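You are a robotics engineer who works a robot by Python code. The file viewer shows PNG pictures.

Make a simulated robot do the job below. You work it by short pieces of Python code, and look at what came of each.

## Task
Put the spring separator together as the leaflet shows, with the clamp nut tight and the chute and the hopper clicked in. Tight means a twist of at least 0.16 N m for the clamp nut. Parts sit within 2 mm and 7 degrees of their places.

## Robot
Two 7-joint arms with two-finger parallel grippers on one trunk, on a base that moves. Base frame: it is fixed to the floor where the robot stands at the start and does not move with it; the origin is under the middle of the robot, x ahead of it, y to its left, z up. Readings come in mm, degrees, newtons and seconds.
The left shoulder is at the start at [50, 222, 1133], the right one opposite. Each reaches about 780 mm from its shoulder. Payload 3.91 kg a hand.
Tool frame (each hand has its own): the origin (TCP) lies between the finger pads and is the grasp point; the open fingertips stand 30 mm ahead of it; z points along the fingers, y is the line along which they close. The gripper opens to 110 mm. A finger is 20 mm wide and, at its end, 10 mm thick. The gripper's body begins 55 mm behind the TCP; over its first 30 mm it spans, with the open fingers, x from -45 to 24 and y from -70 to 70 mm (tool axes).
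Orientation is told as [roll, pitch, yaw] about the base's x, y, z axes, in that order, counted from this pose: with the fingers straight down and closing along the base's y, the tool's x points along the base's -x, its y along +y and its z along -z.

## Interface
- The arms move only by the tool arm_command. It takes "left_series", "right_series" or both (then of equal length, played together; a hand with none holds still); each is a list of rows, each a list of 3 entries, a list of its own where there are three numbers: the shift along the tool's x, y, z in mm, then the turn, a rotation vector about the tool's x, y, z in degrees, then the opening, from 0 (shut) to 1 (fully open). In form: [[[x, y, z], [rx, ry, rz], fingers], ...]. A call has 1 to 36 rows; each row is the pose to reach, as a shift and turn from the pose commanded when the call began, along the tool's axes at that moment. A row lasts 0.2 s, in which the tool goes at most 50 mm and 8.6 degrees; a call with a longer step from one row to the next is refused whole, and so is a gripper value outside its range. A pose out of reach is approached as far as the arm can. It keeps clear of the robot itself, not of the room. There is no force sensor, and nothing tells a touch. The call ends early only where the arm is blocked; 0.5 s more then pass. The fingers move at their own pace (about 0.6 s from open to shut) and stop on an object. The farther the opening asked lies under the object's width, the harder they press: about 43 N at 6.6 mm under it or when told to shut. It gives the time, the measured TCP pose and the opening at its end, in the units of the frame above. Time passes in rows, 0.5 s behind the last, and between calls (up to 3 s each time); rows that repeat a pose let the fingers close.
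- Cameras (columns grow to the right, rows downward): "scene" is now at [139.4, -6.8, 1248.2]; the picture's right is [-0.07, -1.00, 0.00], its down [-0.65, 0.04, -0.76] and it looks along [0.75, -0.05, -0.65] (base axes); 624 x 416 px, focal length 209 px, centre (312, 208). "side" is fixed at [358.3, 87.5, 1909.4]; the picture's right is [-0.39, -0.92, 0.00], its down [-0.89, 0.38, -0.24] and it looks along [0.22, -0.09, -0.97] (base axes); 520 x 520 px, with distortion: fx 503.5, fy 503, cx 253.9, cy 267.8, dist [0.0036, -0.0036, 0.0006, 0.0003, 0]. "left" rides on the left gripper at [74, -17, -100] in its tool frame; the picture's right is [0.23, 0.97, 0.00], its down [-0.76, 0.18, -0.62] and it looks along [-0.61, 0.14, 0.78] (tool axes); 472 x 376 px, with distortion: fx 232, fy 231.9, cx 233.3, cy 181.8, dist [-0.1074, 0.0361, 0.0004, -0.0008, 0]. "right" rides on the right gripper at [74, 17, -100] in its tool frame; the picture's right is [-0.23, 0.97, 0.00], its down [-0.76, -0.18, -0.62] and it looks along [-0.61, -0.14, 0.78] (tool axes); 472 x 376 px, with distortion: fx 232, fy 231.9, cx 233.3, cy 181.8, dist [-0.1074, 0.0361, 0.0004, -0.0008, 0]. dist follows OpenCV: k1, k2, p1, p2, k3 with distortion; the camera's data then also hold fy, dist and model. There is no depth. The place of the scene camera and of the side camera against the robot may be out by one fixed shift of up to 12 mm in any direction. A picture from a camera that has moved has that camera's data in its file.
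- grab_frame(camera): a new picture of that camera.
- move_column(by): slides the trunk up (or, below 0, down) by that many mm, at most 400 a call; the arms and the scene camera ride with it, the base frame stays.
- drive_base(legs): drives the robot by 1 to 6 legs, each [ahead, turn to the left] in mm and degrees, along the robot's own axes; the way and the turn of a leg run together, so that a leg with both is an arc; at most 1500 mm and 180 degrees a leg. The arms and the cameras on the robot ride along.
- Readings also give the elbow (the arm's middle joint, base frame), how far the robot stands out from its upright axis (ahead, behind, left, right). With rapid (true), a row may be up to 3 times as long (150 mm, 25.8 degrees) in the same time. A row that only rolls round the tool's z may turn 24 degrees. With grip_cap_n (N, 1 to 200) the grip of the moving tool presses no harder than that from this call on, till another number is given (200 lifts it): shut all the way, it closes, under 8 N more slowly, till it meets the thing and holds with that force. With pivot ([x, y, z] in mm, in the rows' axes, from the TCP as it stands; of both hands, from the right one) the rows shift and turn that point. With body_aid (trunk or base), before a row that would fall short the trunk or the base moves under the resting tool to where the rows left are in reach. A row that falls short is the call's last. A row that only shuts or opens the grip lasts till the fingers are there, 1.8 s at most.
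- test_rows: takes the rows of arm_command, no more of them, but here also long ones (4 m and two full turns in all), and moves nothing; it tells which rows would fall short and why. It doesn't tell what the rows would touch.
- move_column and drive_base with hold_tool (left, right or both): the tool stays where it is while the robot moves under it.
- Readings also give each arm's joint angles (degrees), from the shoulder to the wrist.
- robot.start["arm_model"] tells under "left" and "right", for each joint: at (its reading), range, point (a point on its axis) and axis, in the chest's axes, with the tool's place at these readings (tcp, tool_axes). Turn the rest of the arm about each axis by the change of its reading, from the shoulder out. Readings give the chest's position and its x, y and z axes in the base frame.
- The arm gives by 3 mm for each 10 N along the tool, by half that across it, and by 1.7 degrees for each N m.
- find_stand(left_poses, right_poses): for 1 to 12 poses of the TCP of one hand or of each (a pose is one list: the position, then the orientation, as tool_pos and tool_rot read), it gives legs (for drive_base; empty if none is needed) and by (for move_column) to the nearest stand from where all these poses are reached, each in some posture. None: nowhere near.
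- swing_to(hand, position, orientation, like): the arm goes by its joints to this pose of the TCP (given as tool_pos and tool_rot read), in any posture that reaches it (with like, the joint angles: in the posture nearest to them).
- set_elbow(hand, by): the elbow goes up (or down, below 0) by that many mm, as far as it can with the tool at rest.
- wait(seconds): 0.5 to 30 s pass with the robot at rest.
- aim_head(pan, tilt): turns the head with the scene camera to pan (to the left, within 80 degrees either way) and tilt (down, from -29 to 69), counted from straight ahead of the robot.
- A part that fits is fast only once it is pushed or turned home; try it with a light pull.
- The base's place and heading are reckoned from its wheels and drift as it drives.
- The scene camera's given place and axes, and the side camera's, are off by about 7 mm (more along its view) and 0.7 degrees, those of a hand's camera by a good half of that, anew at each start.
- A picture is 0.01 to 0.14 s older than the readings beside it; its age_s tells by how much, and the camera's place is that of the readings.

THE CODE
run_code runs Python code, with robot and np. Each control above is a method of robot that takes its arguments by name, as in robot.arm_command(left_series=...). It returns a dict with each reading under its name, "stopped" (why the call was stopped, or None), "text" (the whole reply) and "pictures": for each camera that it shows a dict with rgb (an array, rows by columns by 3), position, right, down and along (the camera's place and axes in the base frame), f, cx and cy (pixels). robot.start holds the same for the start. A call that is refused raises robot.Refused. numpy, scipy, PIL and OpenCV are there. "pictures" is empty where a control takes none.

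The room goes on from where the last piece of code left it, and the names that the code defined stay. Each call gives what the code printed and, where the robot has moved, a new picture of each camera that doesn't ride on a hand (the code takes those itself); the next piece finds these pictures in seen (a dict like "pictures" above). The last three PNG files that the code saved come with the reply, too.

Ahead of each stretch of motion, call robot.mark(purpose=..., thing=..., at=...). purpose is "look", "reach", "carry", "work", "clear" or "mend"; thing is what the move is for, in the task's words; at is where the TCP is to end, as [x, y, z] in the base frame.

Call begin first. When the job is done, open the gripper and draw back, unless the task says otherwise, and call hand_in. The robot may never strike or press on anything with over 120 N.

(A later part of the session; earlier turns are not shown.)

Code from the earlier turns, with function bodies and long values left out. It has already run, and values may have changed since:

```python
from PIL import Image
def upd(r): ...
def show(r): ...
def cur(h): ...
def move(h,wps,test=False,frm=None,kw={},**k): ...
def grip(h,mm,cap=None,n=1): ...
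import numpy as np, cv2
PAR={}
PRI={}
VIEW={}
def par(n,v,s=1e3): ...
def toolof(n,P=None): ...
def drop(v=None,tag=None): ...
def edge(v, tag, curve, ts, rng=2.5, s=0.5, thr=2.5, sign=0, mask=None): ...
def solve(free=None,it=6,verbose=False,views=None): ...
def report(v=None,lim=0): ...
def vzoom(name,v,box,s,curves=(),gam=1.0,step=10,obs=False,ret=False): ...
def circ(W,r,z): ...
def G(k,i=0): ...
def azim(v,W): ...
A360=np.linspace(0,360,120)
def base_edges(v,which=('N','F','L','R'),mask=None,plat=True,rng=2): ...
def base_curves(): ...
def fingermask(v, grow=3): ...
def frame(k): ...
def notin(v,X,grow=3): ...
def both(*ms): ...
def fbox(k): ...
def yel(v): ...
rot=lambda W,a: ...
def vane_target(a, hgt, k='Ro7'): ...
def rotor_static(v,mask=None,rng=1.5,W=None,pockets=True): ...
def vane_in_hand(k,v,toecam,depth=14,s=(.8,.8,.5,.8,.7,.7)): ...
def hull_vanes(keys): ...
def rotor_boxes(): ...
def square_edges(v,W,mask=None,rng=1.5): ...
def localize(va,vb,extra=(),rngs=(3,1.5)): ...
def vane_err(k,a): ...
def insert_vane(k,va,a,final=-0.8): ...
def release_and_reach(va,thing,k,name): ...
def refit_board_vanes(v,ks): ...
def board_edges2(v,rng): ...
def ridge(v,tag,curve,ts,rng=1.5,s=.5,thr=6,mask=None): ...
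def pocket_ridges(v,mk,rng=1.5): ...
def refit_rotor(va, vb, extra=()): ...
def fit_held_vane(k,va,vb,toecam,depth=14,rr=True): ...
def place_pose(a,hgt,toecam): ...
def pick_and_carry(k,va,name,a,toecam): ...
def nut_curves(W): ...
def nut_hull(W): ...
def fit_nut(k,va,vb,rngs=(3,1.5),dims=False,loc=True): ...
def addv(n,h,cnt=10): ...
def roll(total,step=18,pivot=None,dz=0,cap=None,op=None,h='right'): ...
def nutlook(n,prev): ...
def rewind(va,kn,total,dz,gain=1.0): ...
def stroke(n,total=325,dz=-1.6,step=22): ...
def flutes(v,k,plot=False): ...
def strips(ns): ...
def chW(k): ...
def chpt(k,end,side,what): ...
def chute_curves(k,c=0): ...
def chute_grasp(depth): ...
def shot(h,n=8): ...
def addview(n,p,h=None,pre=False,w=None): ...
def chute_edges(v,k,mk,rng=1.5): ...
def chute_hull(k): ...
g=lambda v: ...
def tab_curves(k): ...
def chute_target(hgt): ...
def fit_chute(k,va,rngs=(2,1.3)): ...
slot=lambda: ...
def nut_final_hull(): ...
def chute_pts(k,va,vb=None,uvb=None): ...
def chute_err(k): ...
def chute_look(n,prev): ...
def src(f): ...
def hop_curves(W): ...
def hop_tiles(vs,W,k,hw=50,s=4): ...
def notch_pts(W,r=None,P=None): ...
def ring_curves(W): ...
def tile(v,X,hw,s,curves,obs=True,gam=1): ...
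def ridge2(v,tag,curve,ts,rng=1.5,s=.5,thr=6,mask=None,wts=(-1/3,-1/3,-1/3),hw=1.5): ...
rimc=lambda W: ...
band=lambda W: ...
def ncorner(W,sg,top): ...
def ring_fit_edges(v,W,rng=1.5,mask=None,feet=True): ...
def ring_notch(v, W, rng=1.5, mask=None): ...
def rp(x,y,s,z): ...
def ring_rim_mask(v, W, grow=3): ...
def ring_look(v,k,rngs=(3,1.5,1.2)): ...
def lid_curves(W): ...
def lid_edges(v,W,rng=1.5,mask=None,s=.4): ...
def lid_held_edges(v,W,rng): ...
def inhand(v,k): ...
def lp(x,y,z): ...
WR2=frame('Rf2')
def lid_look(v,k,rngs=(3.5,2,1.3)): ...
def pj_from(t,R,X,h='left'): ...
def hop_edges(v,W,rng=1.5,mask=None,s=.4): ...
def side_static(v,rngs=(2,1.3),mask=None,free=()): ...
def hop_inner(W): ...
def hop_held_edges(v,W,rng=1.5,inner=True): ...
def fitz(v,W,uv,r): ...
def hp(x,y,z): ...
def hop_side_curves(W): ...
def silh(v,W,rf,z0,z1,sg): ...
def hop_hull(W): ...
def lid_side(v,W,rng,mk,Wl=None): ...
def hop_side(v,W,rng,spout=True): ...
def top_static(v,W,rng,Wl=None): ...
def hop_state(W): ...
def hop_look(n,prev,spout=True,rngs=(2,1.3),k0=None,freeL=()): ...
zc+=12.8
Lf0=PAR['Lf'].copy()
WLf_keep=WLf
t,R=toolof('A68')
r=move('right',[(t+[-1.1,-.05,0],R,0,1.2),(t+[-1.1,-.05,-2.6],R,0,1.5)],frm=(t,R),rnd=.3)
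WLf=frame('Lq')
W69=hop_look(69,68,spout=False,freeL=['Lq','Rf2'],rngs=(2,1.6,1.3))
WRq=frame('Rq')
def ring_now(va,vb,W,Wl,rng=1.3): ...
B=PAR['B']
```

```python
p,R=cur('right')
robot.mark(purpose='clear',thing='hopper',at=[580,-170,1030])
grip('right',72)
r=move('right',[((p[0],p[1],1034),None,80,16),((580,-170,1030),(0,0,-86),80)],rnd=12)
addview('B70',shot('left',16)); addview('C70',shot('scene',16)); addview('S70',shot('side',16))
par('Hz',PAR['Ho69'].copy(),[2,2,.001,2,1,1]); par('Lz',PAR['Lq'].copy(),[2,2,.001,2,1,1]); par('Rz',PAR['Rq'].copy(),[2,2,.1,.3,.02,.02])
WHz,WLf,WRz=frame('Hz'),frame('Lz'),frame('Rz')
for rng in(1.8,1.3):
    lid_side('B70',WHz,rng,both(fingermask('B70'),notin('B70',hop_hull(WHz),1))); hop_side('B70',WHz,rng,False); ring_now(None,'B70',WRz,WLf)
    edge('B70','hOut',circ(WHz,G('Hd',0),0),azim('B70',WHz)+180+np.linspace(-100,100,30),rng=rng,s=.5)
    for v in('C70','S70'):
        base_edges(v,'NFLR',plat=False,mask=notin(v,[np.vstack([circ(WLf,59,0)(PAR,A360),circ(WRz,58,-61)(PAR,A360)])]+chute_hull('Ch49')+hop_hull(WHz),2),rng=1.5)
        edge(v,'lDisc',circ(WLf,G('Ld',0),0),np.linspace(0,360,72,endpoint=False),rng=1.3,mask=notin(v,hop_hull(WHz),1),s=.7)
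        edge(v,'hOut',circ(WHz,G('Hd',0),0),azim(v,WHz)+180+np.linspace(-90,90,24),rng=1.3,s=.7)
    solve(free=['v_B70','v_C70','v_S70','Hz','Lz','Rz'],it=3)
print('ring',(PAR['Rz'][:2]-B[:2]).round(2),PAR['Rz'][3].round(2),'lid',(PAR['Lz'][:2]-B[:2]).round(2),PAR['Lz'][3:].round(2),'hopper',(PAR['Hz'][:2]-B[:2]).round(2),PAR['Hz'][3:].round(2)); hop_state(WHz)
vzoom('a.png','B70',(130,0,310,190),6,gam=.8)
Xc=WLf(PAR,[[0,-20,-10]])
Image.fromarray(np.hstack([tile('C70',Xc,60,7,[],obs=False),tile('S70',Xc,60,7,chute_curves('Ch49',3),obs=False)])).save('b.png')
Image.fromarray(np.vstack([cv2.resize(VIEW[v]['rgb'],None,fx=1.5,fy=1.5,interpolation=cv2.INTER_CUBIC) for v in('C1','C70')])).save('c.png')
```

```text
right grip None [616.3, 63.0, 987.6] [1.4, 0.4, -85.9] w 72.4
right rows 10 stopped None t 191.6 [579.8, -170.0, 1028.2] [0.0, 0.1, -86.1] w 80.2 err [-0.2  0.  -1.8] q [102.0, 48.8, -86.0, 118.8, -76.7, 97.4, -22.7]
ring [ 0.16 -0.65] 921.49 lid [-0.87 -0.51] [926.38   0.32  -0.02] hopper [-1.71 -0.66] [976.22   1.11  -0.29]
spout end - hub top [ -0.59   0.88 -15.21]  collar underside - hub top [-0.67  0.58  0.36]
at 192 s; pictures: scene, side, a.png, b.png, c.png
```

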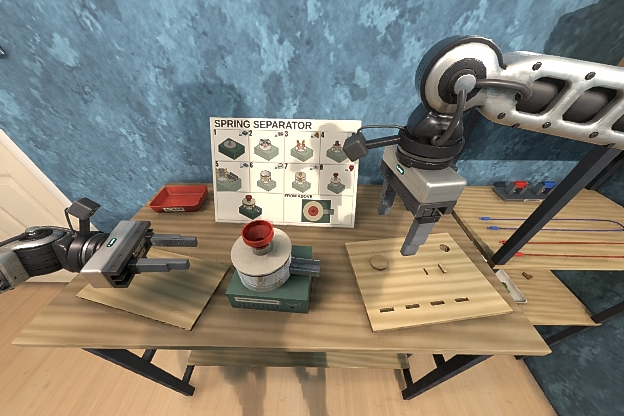

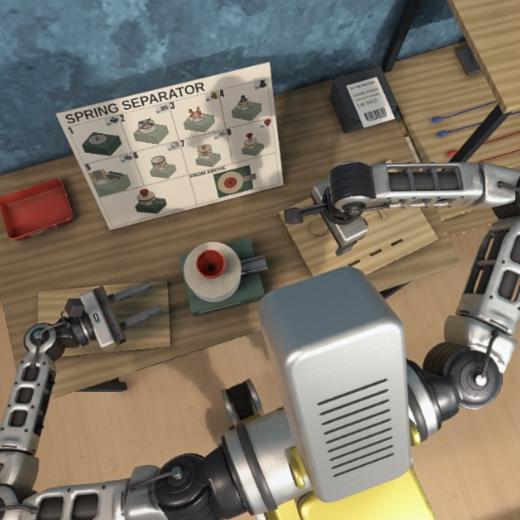

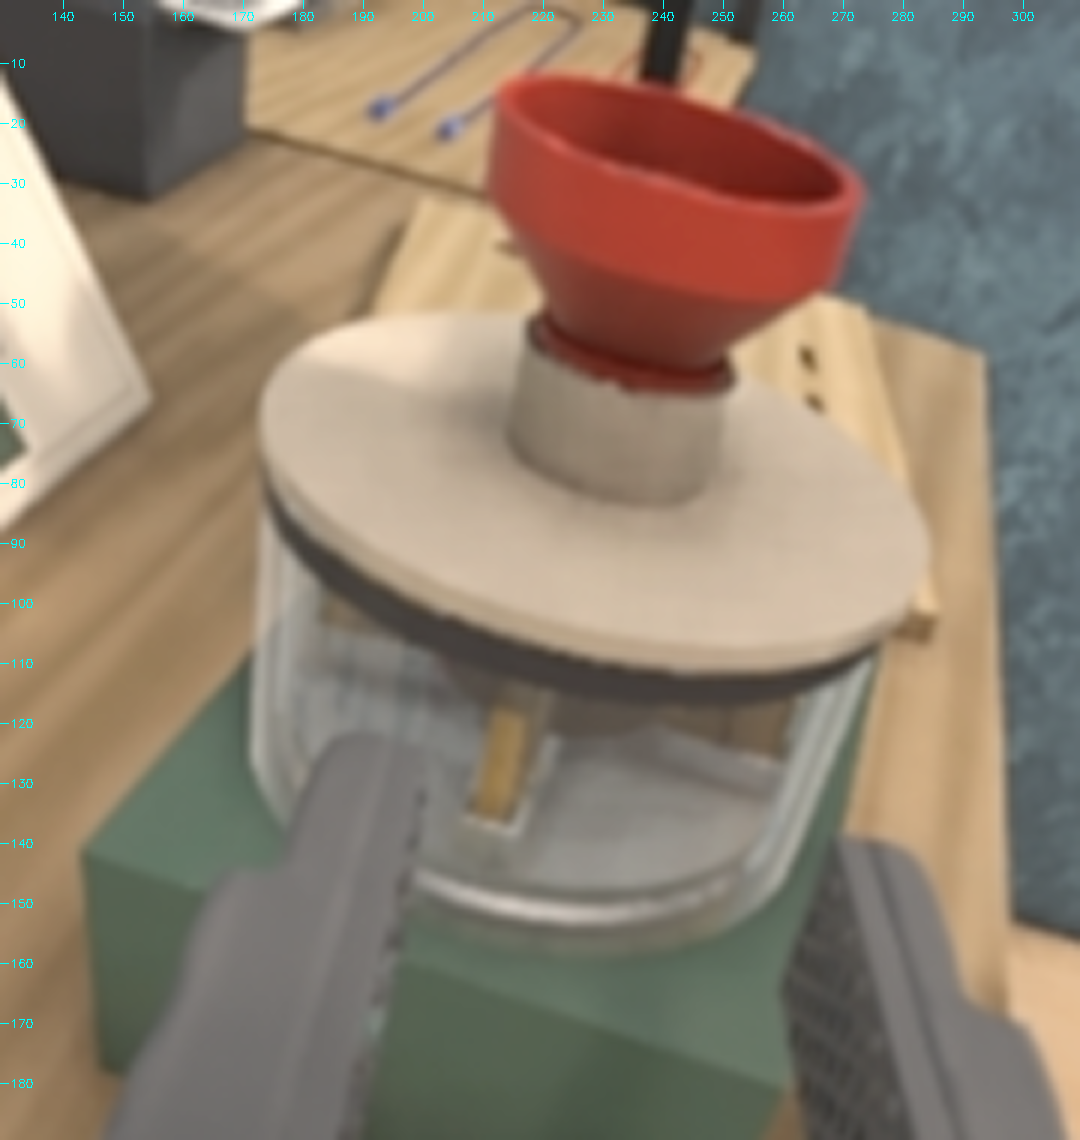

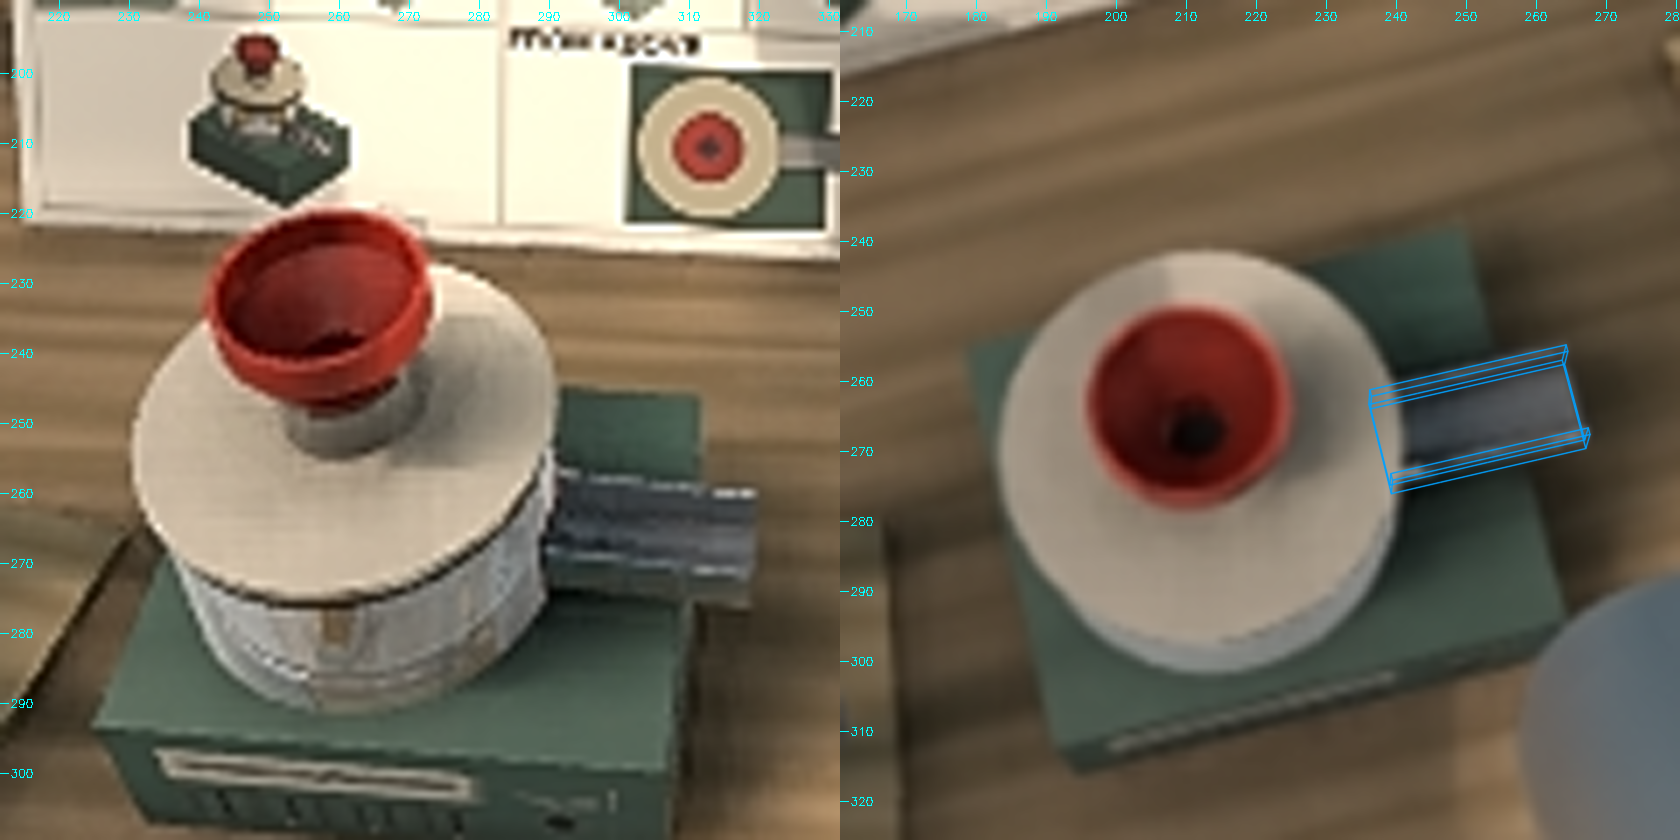

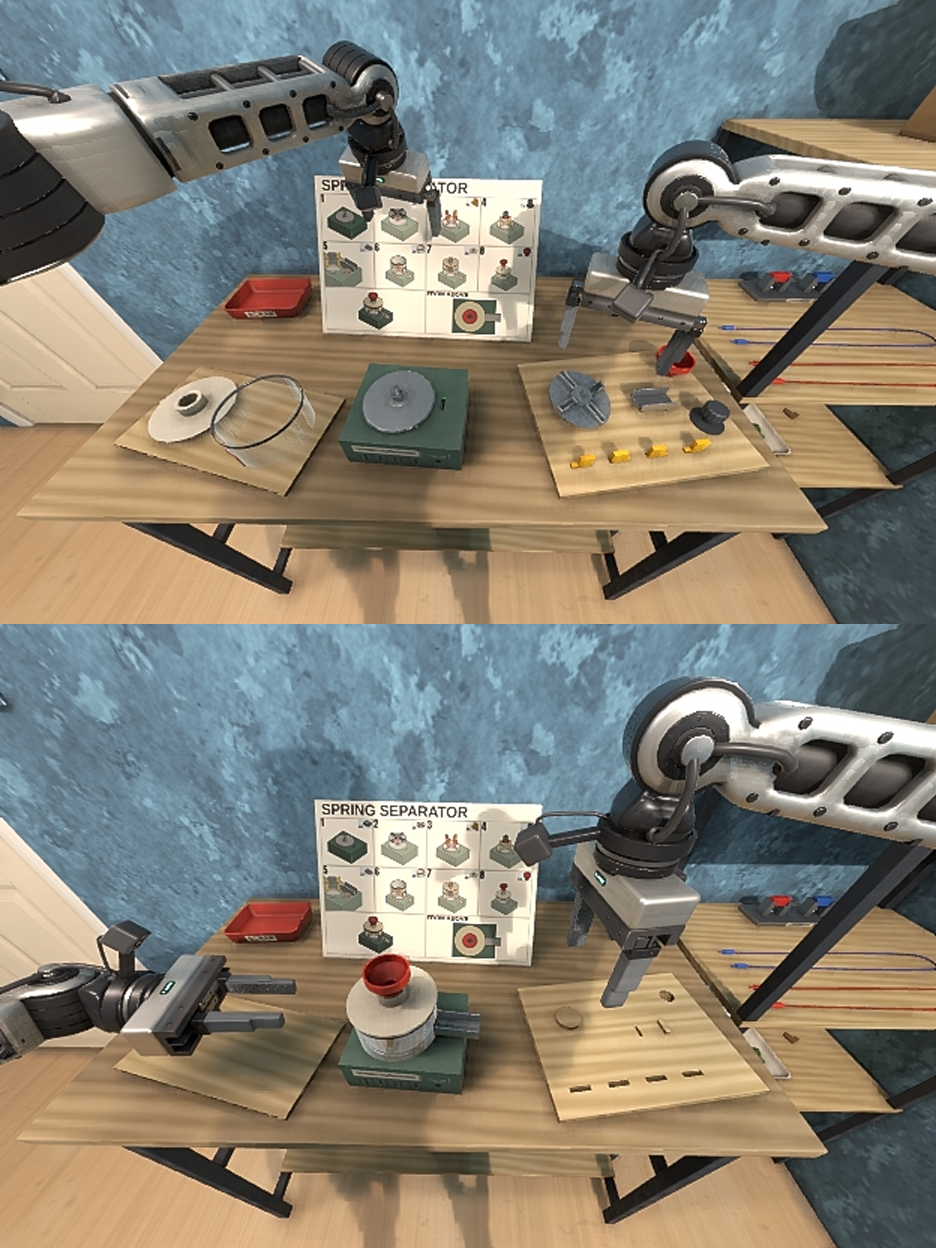

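```python
def shift(va,vb,box):
    a=VIEW[va]['f'].astype(np.float32);b=VIEW[vb]['f'].astype(np.float32)
    f=lambda im:(im[...,0]-im[...,1])/(im.sum(2)+30) if box[4]=='red' else ((im[...,1]-im[...,0])/(im.sum(2)+30) if box[4]=='green' else np.log(im.mean(2)+10))
    A=f(a);Bm=f(b);m=np.zeros(A.shape,np.uint8);m[box[1]:box[3],box[0]:box[2]]=1
    cc,w=cv2.findTransformECC(A[box[1]:box[3],box[0]:box[2]].copy(),Bm,np.array([[1,0,box[0]],[0,1,box[1]]],np.float32),cv2.MOTION_TRANSLATION,(3,200,1e-6),None,1)
    return (w[:,2]-box[:2]).round(2),round(cc,3)
for name,box in dict(collar=(214,45,256,70,'red'),base_left=(135,110,172,150,'green'),base_right=(255,110,282,140,'green'),band=(190,95,270,122,'g'),vane=(203,115,226,142,'red')).items():
    print(name,[ (va,shift(va,'B70',box)) for va in('B69','B66')])
# the left camera alone, with the collar's and rim's silhouettes
for v in('C70','S70'): drop(v,'hOut')
for rng in(1.5,1.2):
    hop_side('B70',WHz,rng,False)
    for sg in(1,-1): edge('B70',f'bSil{sg}',silh('B70',WHz,G('Hd',0),lambda P:-2,lambda P:-10,sg),np.linspace(0,1,8),rng=rng,s=.3)
    for sg in(1,-1): edge('B70',f'uSil{sg}',silh('B70',WLf,G('Ld',1),lambda P:3,lambda P:14,sg),np.linspace(0,1,8),rng=rng,s=.4,thr=1.5)
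    PRI['Hz'][1][:]=[2,.4,.001,2,.4,1]
    solve(free=['v_B70','Hz','Lz','Rz'],it=3)
print('ring',(PAR['Rz'][:2]-B[:2]).round(2),'lid',(PAR['Lz'][:2]-B[:2]).round(2),PAR['Lz'][3:].round(2),'hopper top',(PAR['Hz'][:2]-B[:2]).round(2),PAR['Hz'][3:].round(2)); hop_state(WHz); report('B70')
vzoom('a.png','B70',(195,0,290,95),12,curves=hop_side_curves(WHz)[1:]+lid_curves(WLf)[1:3],obs=True,gam=.8)
```

```text
collar [('B69', (array([-0.01, -0.26]), 0.998)), ('B66', (array([ 2.69, -0.39]), 0.996))]
base_left [('B69', (array([0.05, 0.03]), 0.999)), ('B66', (array([ 0.89, -0.44]), 0.999))]
base_right [('B69', (array([ 0.04, -0.06]), 0.995)), ('B66', (array([ 0.7 , -0.19]), 0.995))]
band [('B69', (array([ 0.1 , -0.19]), 0.999)), ('B66', (array([ 1.85, -0.68]), 0.992))]
vane [('B69', (array([ 0.12, -0.23]), 0.993)), ('B66', (array([ 0.92, -0.56]), 0.988))]
ring [ 0.22 -0.59] lid [-0.9  -0.49] [926.44   0.27   0.01] hopper top [-1.53 -0.16] [976.5    0.76  -0.16]
spout end - hub top [ -0.5    1.04 -15.  ]  collar underside - hub top [-0.54  0.84  0.58]
B70 eBF 11 mean 0.01 rms 0.09
B70 eBL 15 mean -0.00 rms 0.11
B70 lDisc 48 mean -0.01 rms 0.21
B70 lHubB 14 mean -0.20 rms 0.23
B70 lUnder 23 mean 0.01 rms 0.27
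B70 foot 22 mean 0.07 rms 0.20
B70 rSil1 11 mean 0.05 rms 0.08
B70 rSil-1 12 mean -0.04 rms 0.13
B70 hOut 27 mean 0.24 rms 0.57
B70 cBot 14 mean -0.16 rms 0.42
B70 cTop 8 mean 0.20 rms 0.28
B70 hBand 14 mean -0.20 rms 0.25
B70 hIn 18 mean 0.35 rms 0.43
B70 bSil1 8 mean -0.01 rms 0.11
B70 bSil-1 8 mean 0.00 rms 0.07
B70 uSil1 6 mean -0.01 rms 0.50
B70 uSil-1 8 mean -0.04 rms 0.14
at 192 s; pictures: a.png
```

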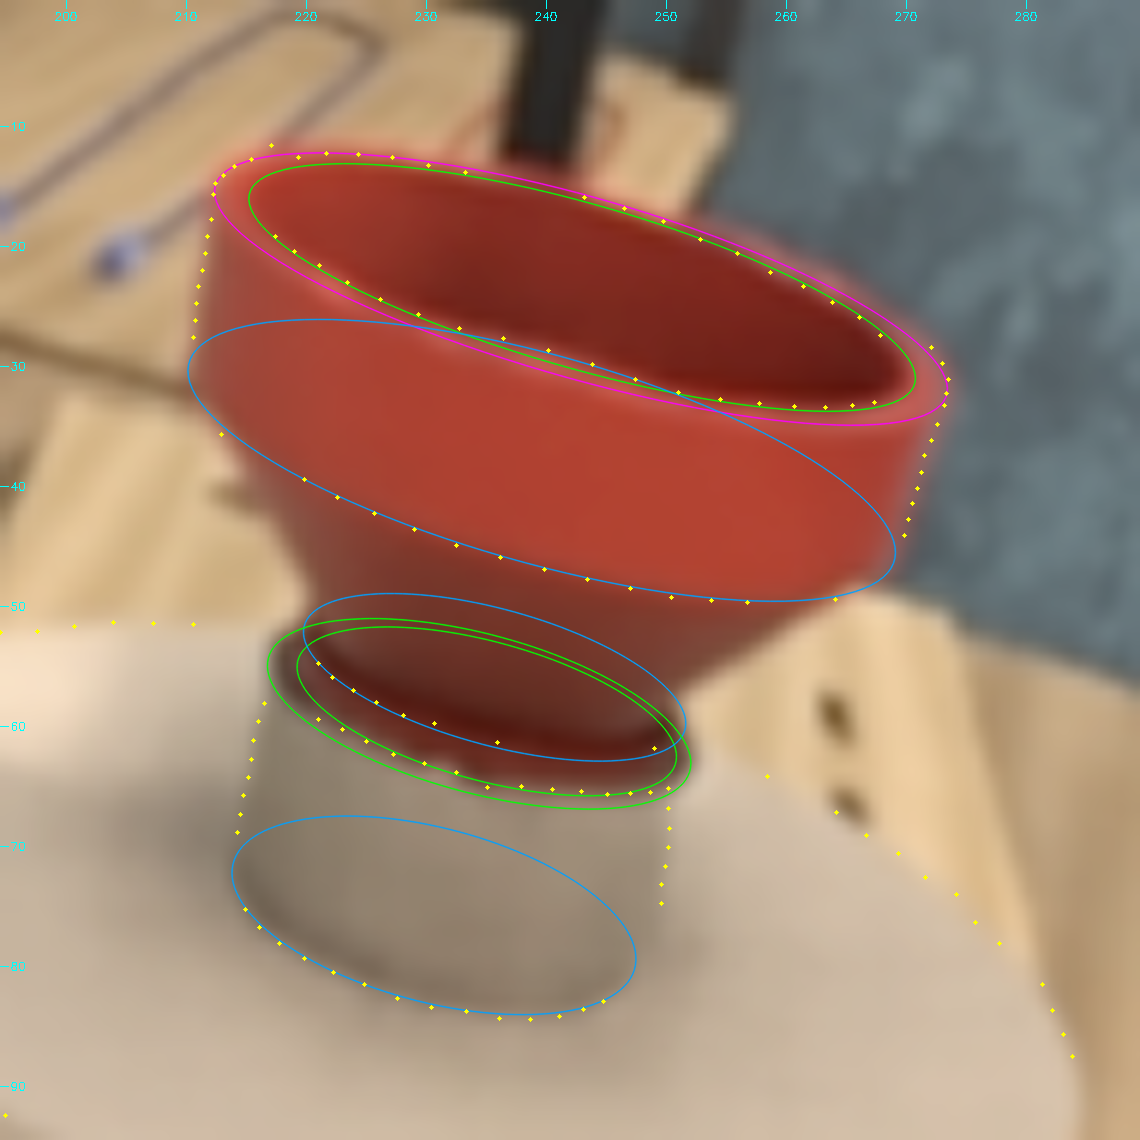

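Request:
hand_in()

```text
Handed in.
```

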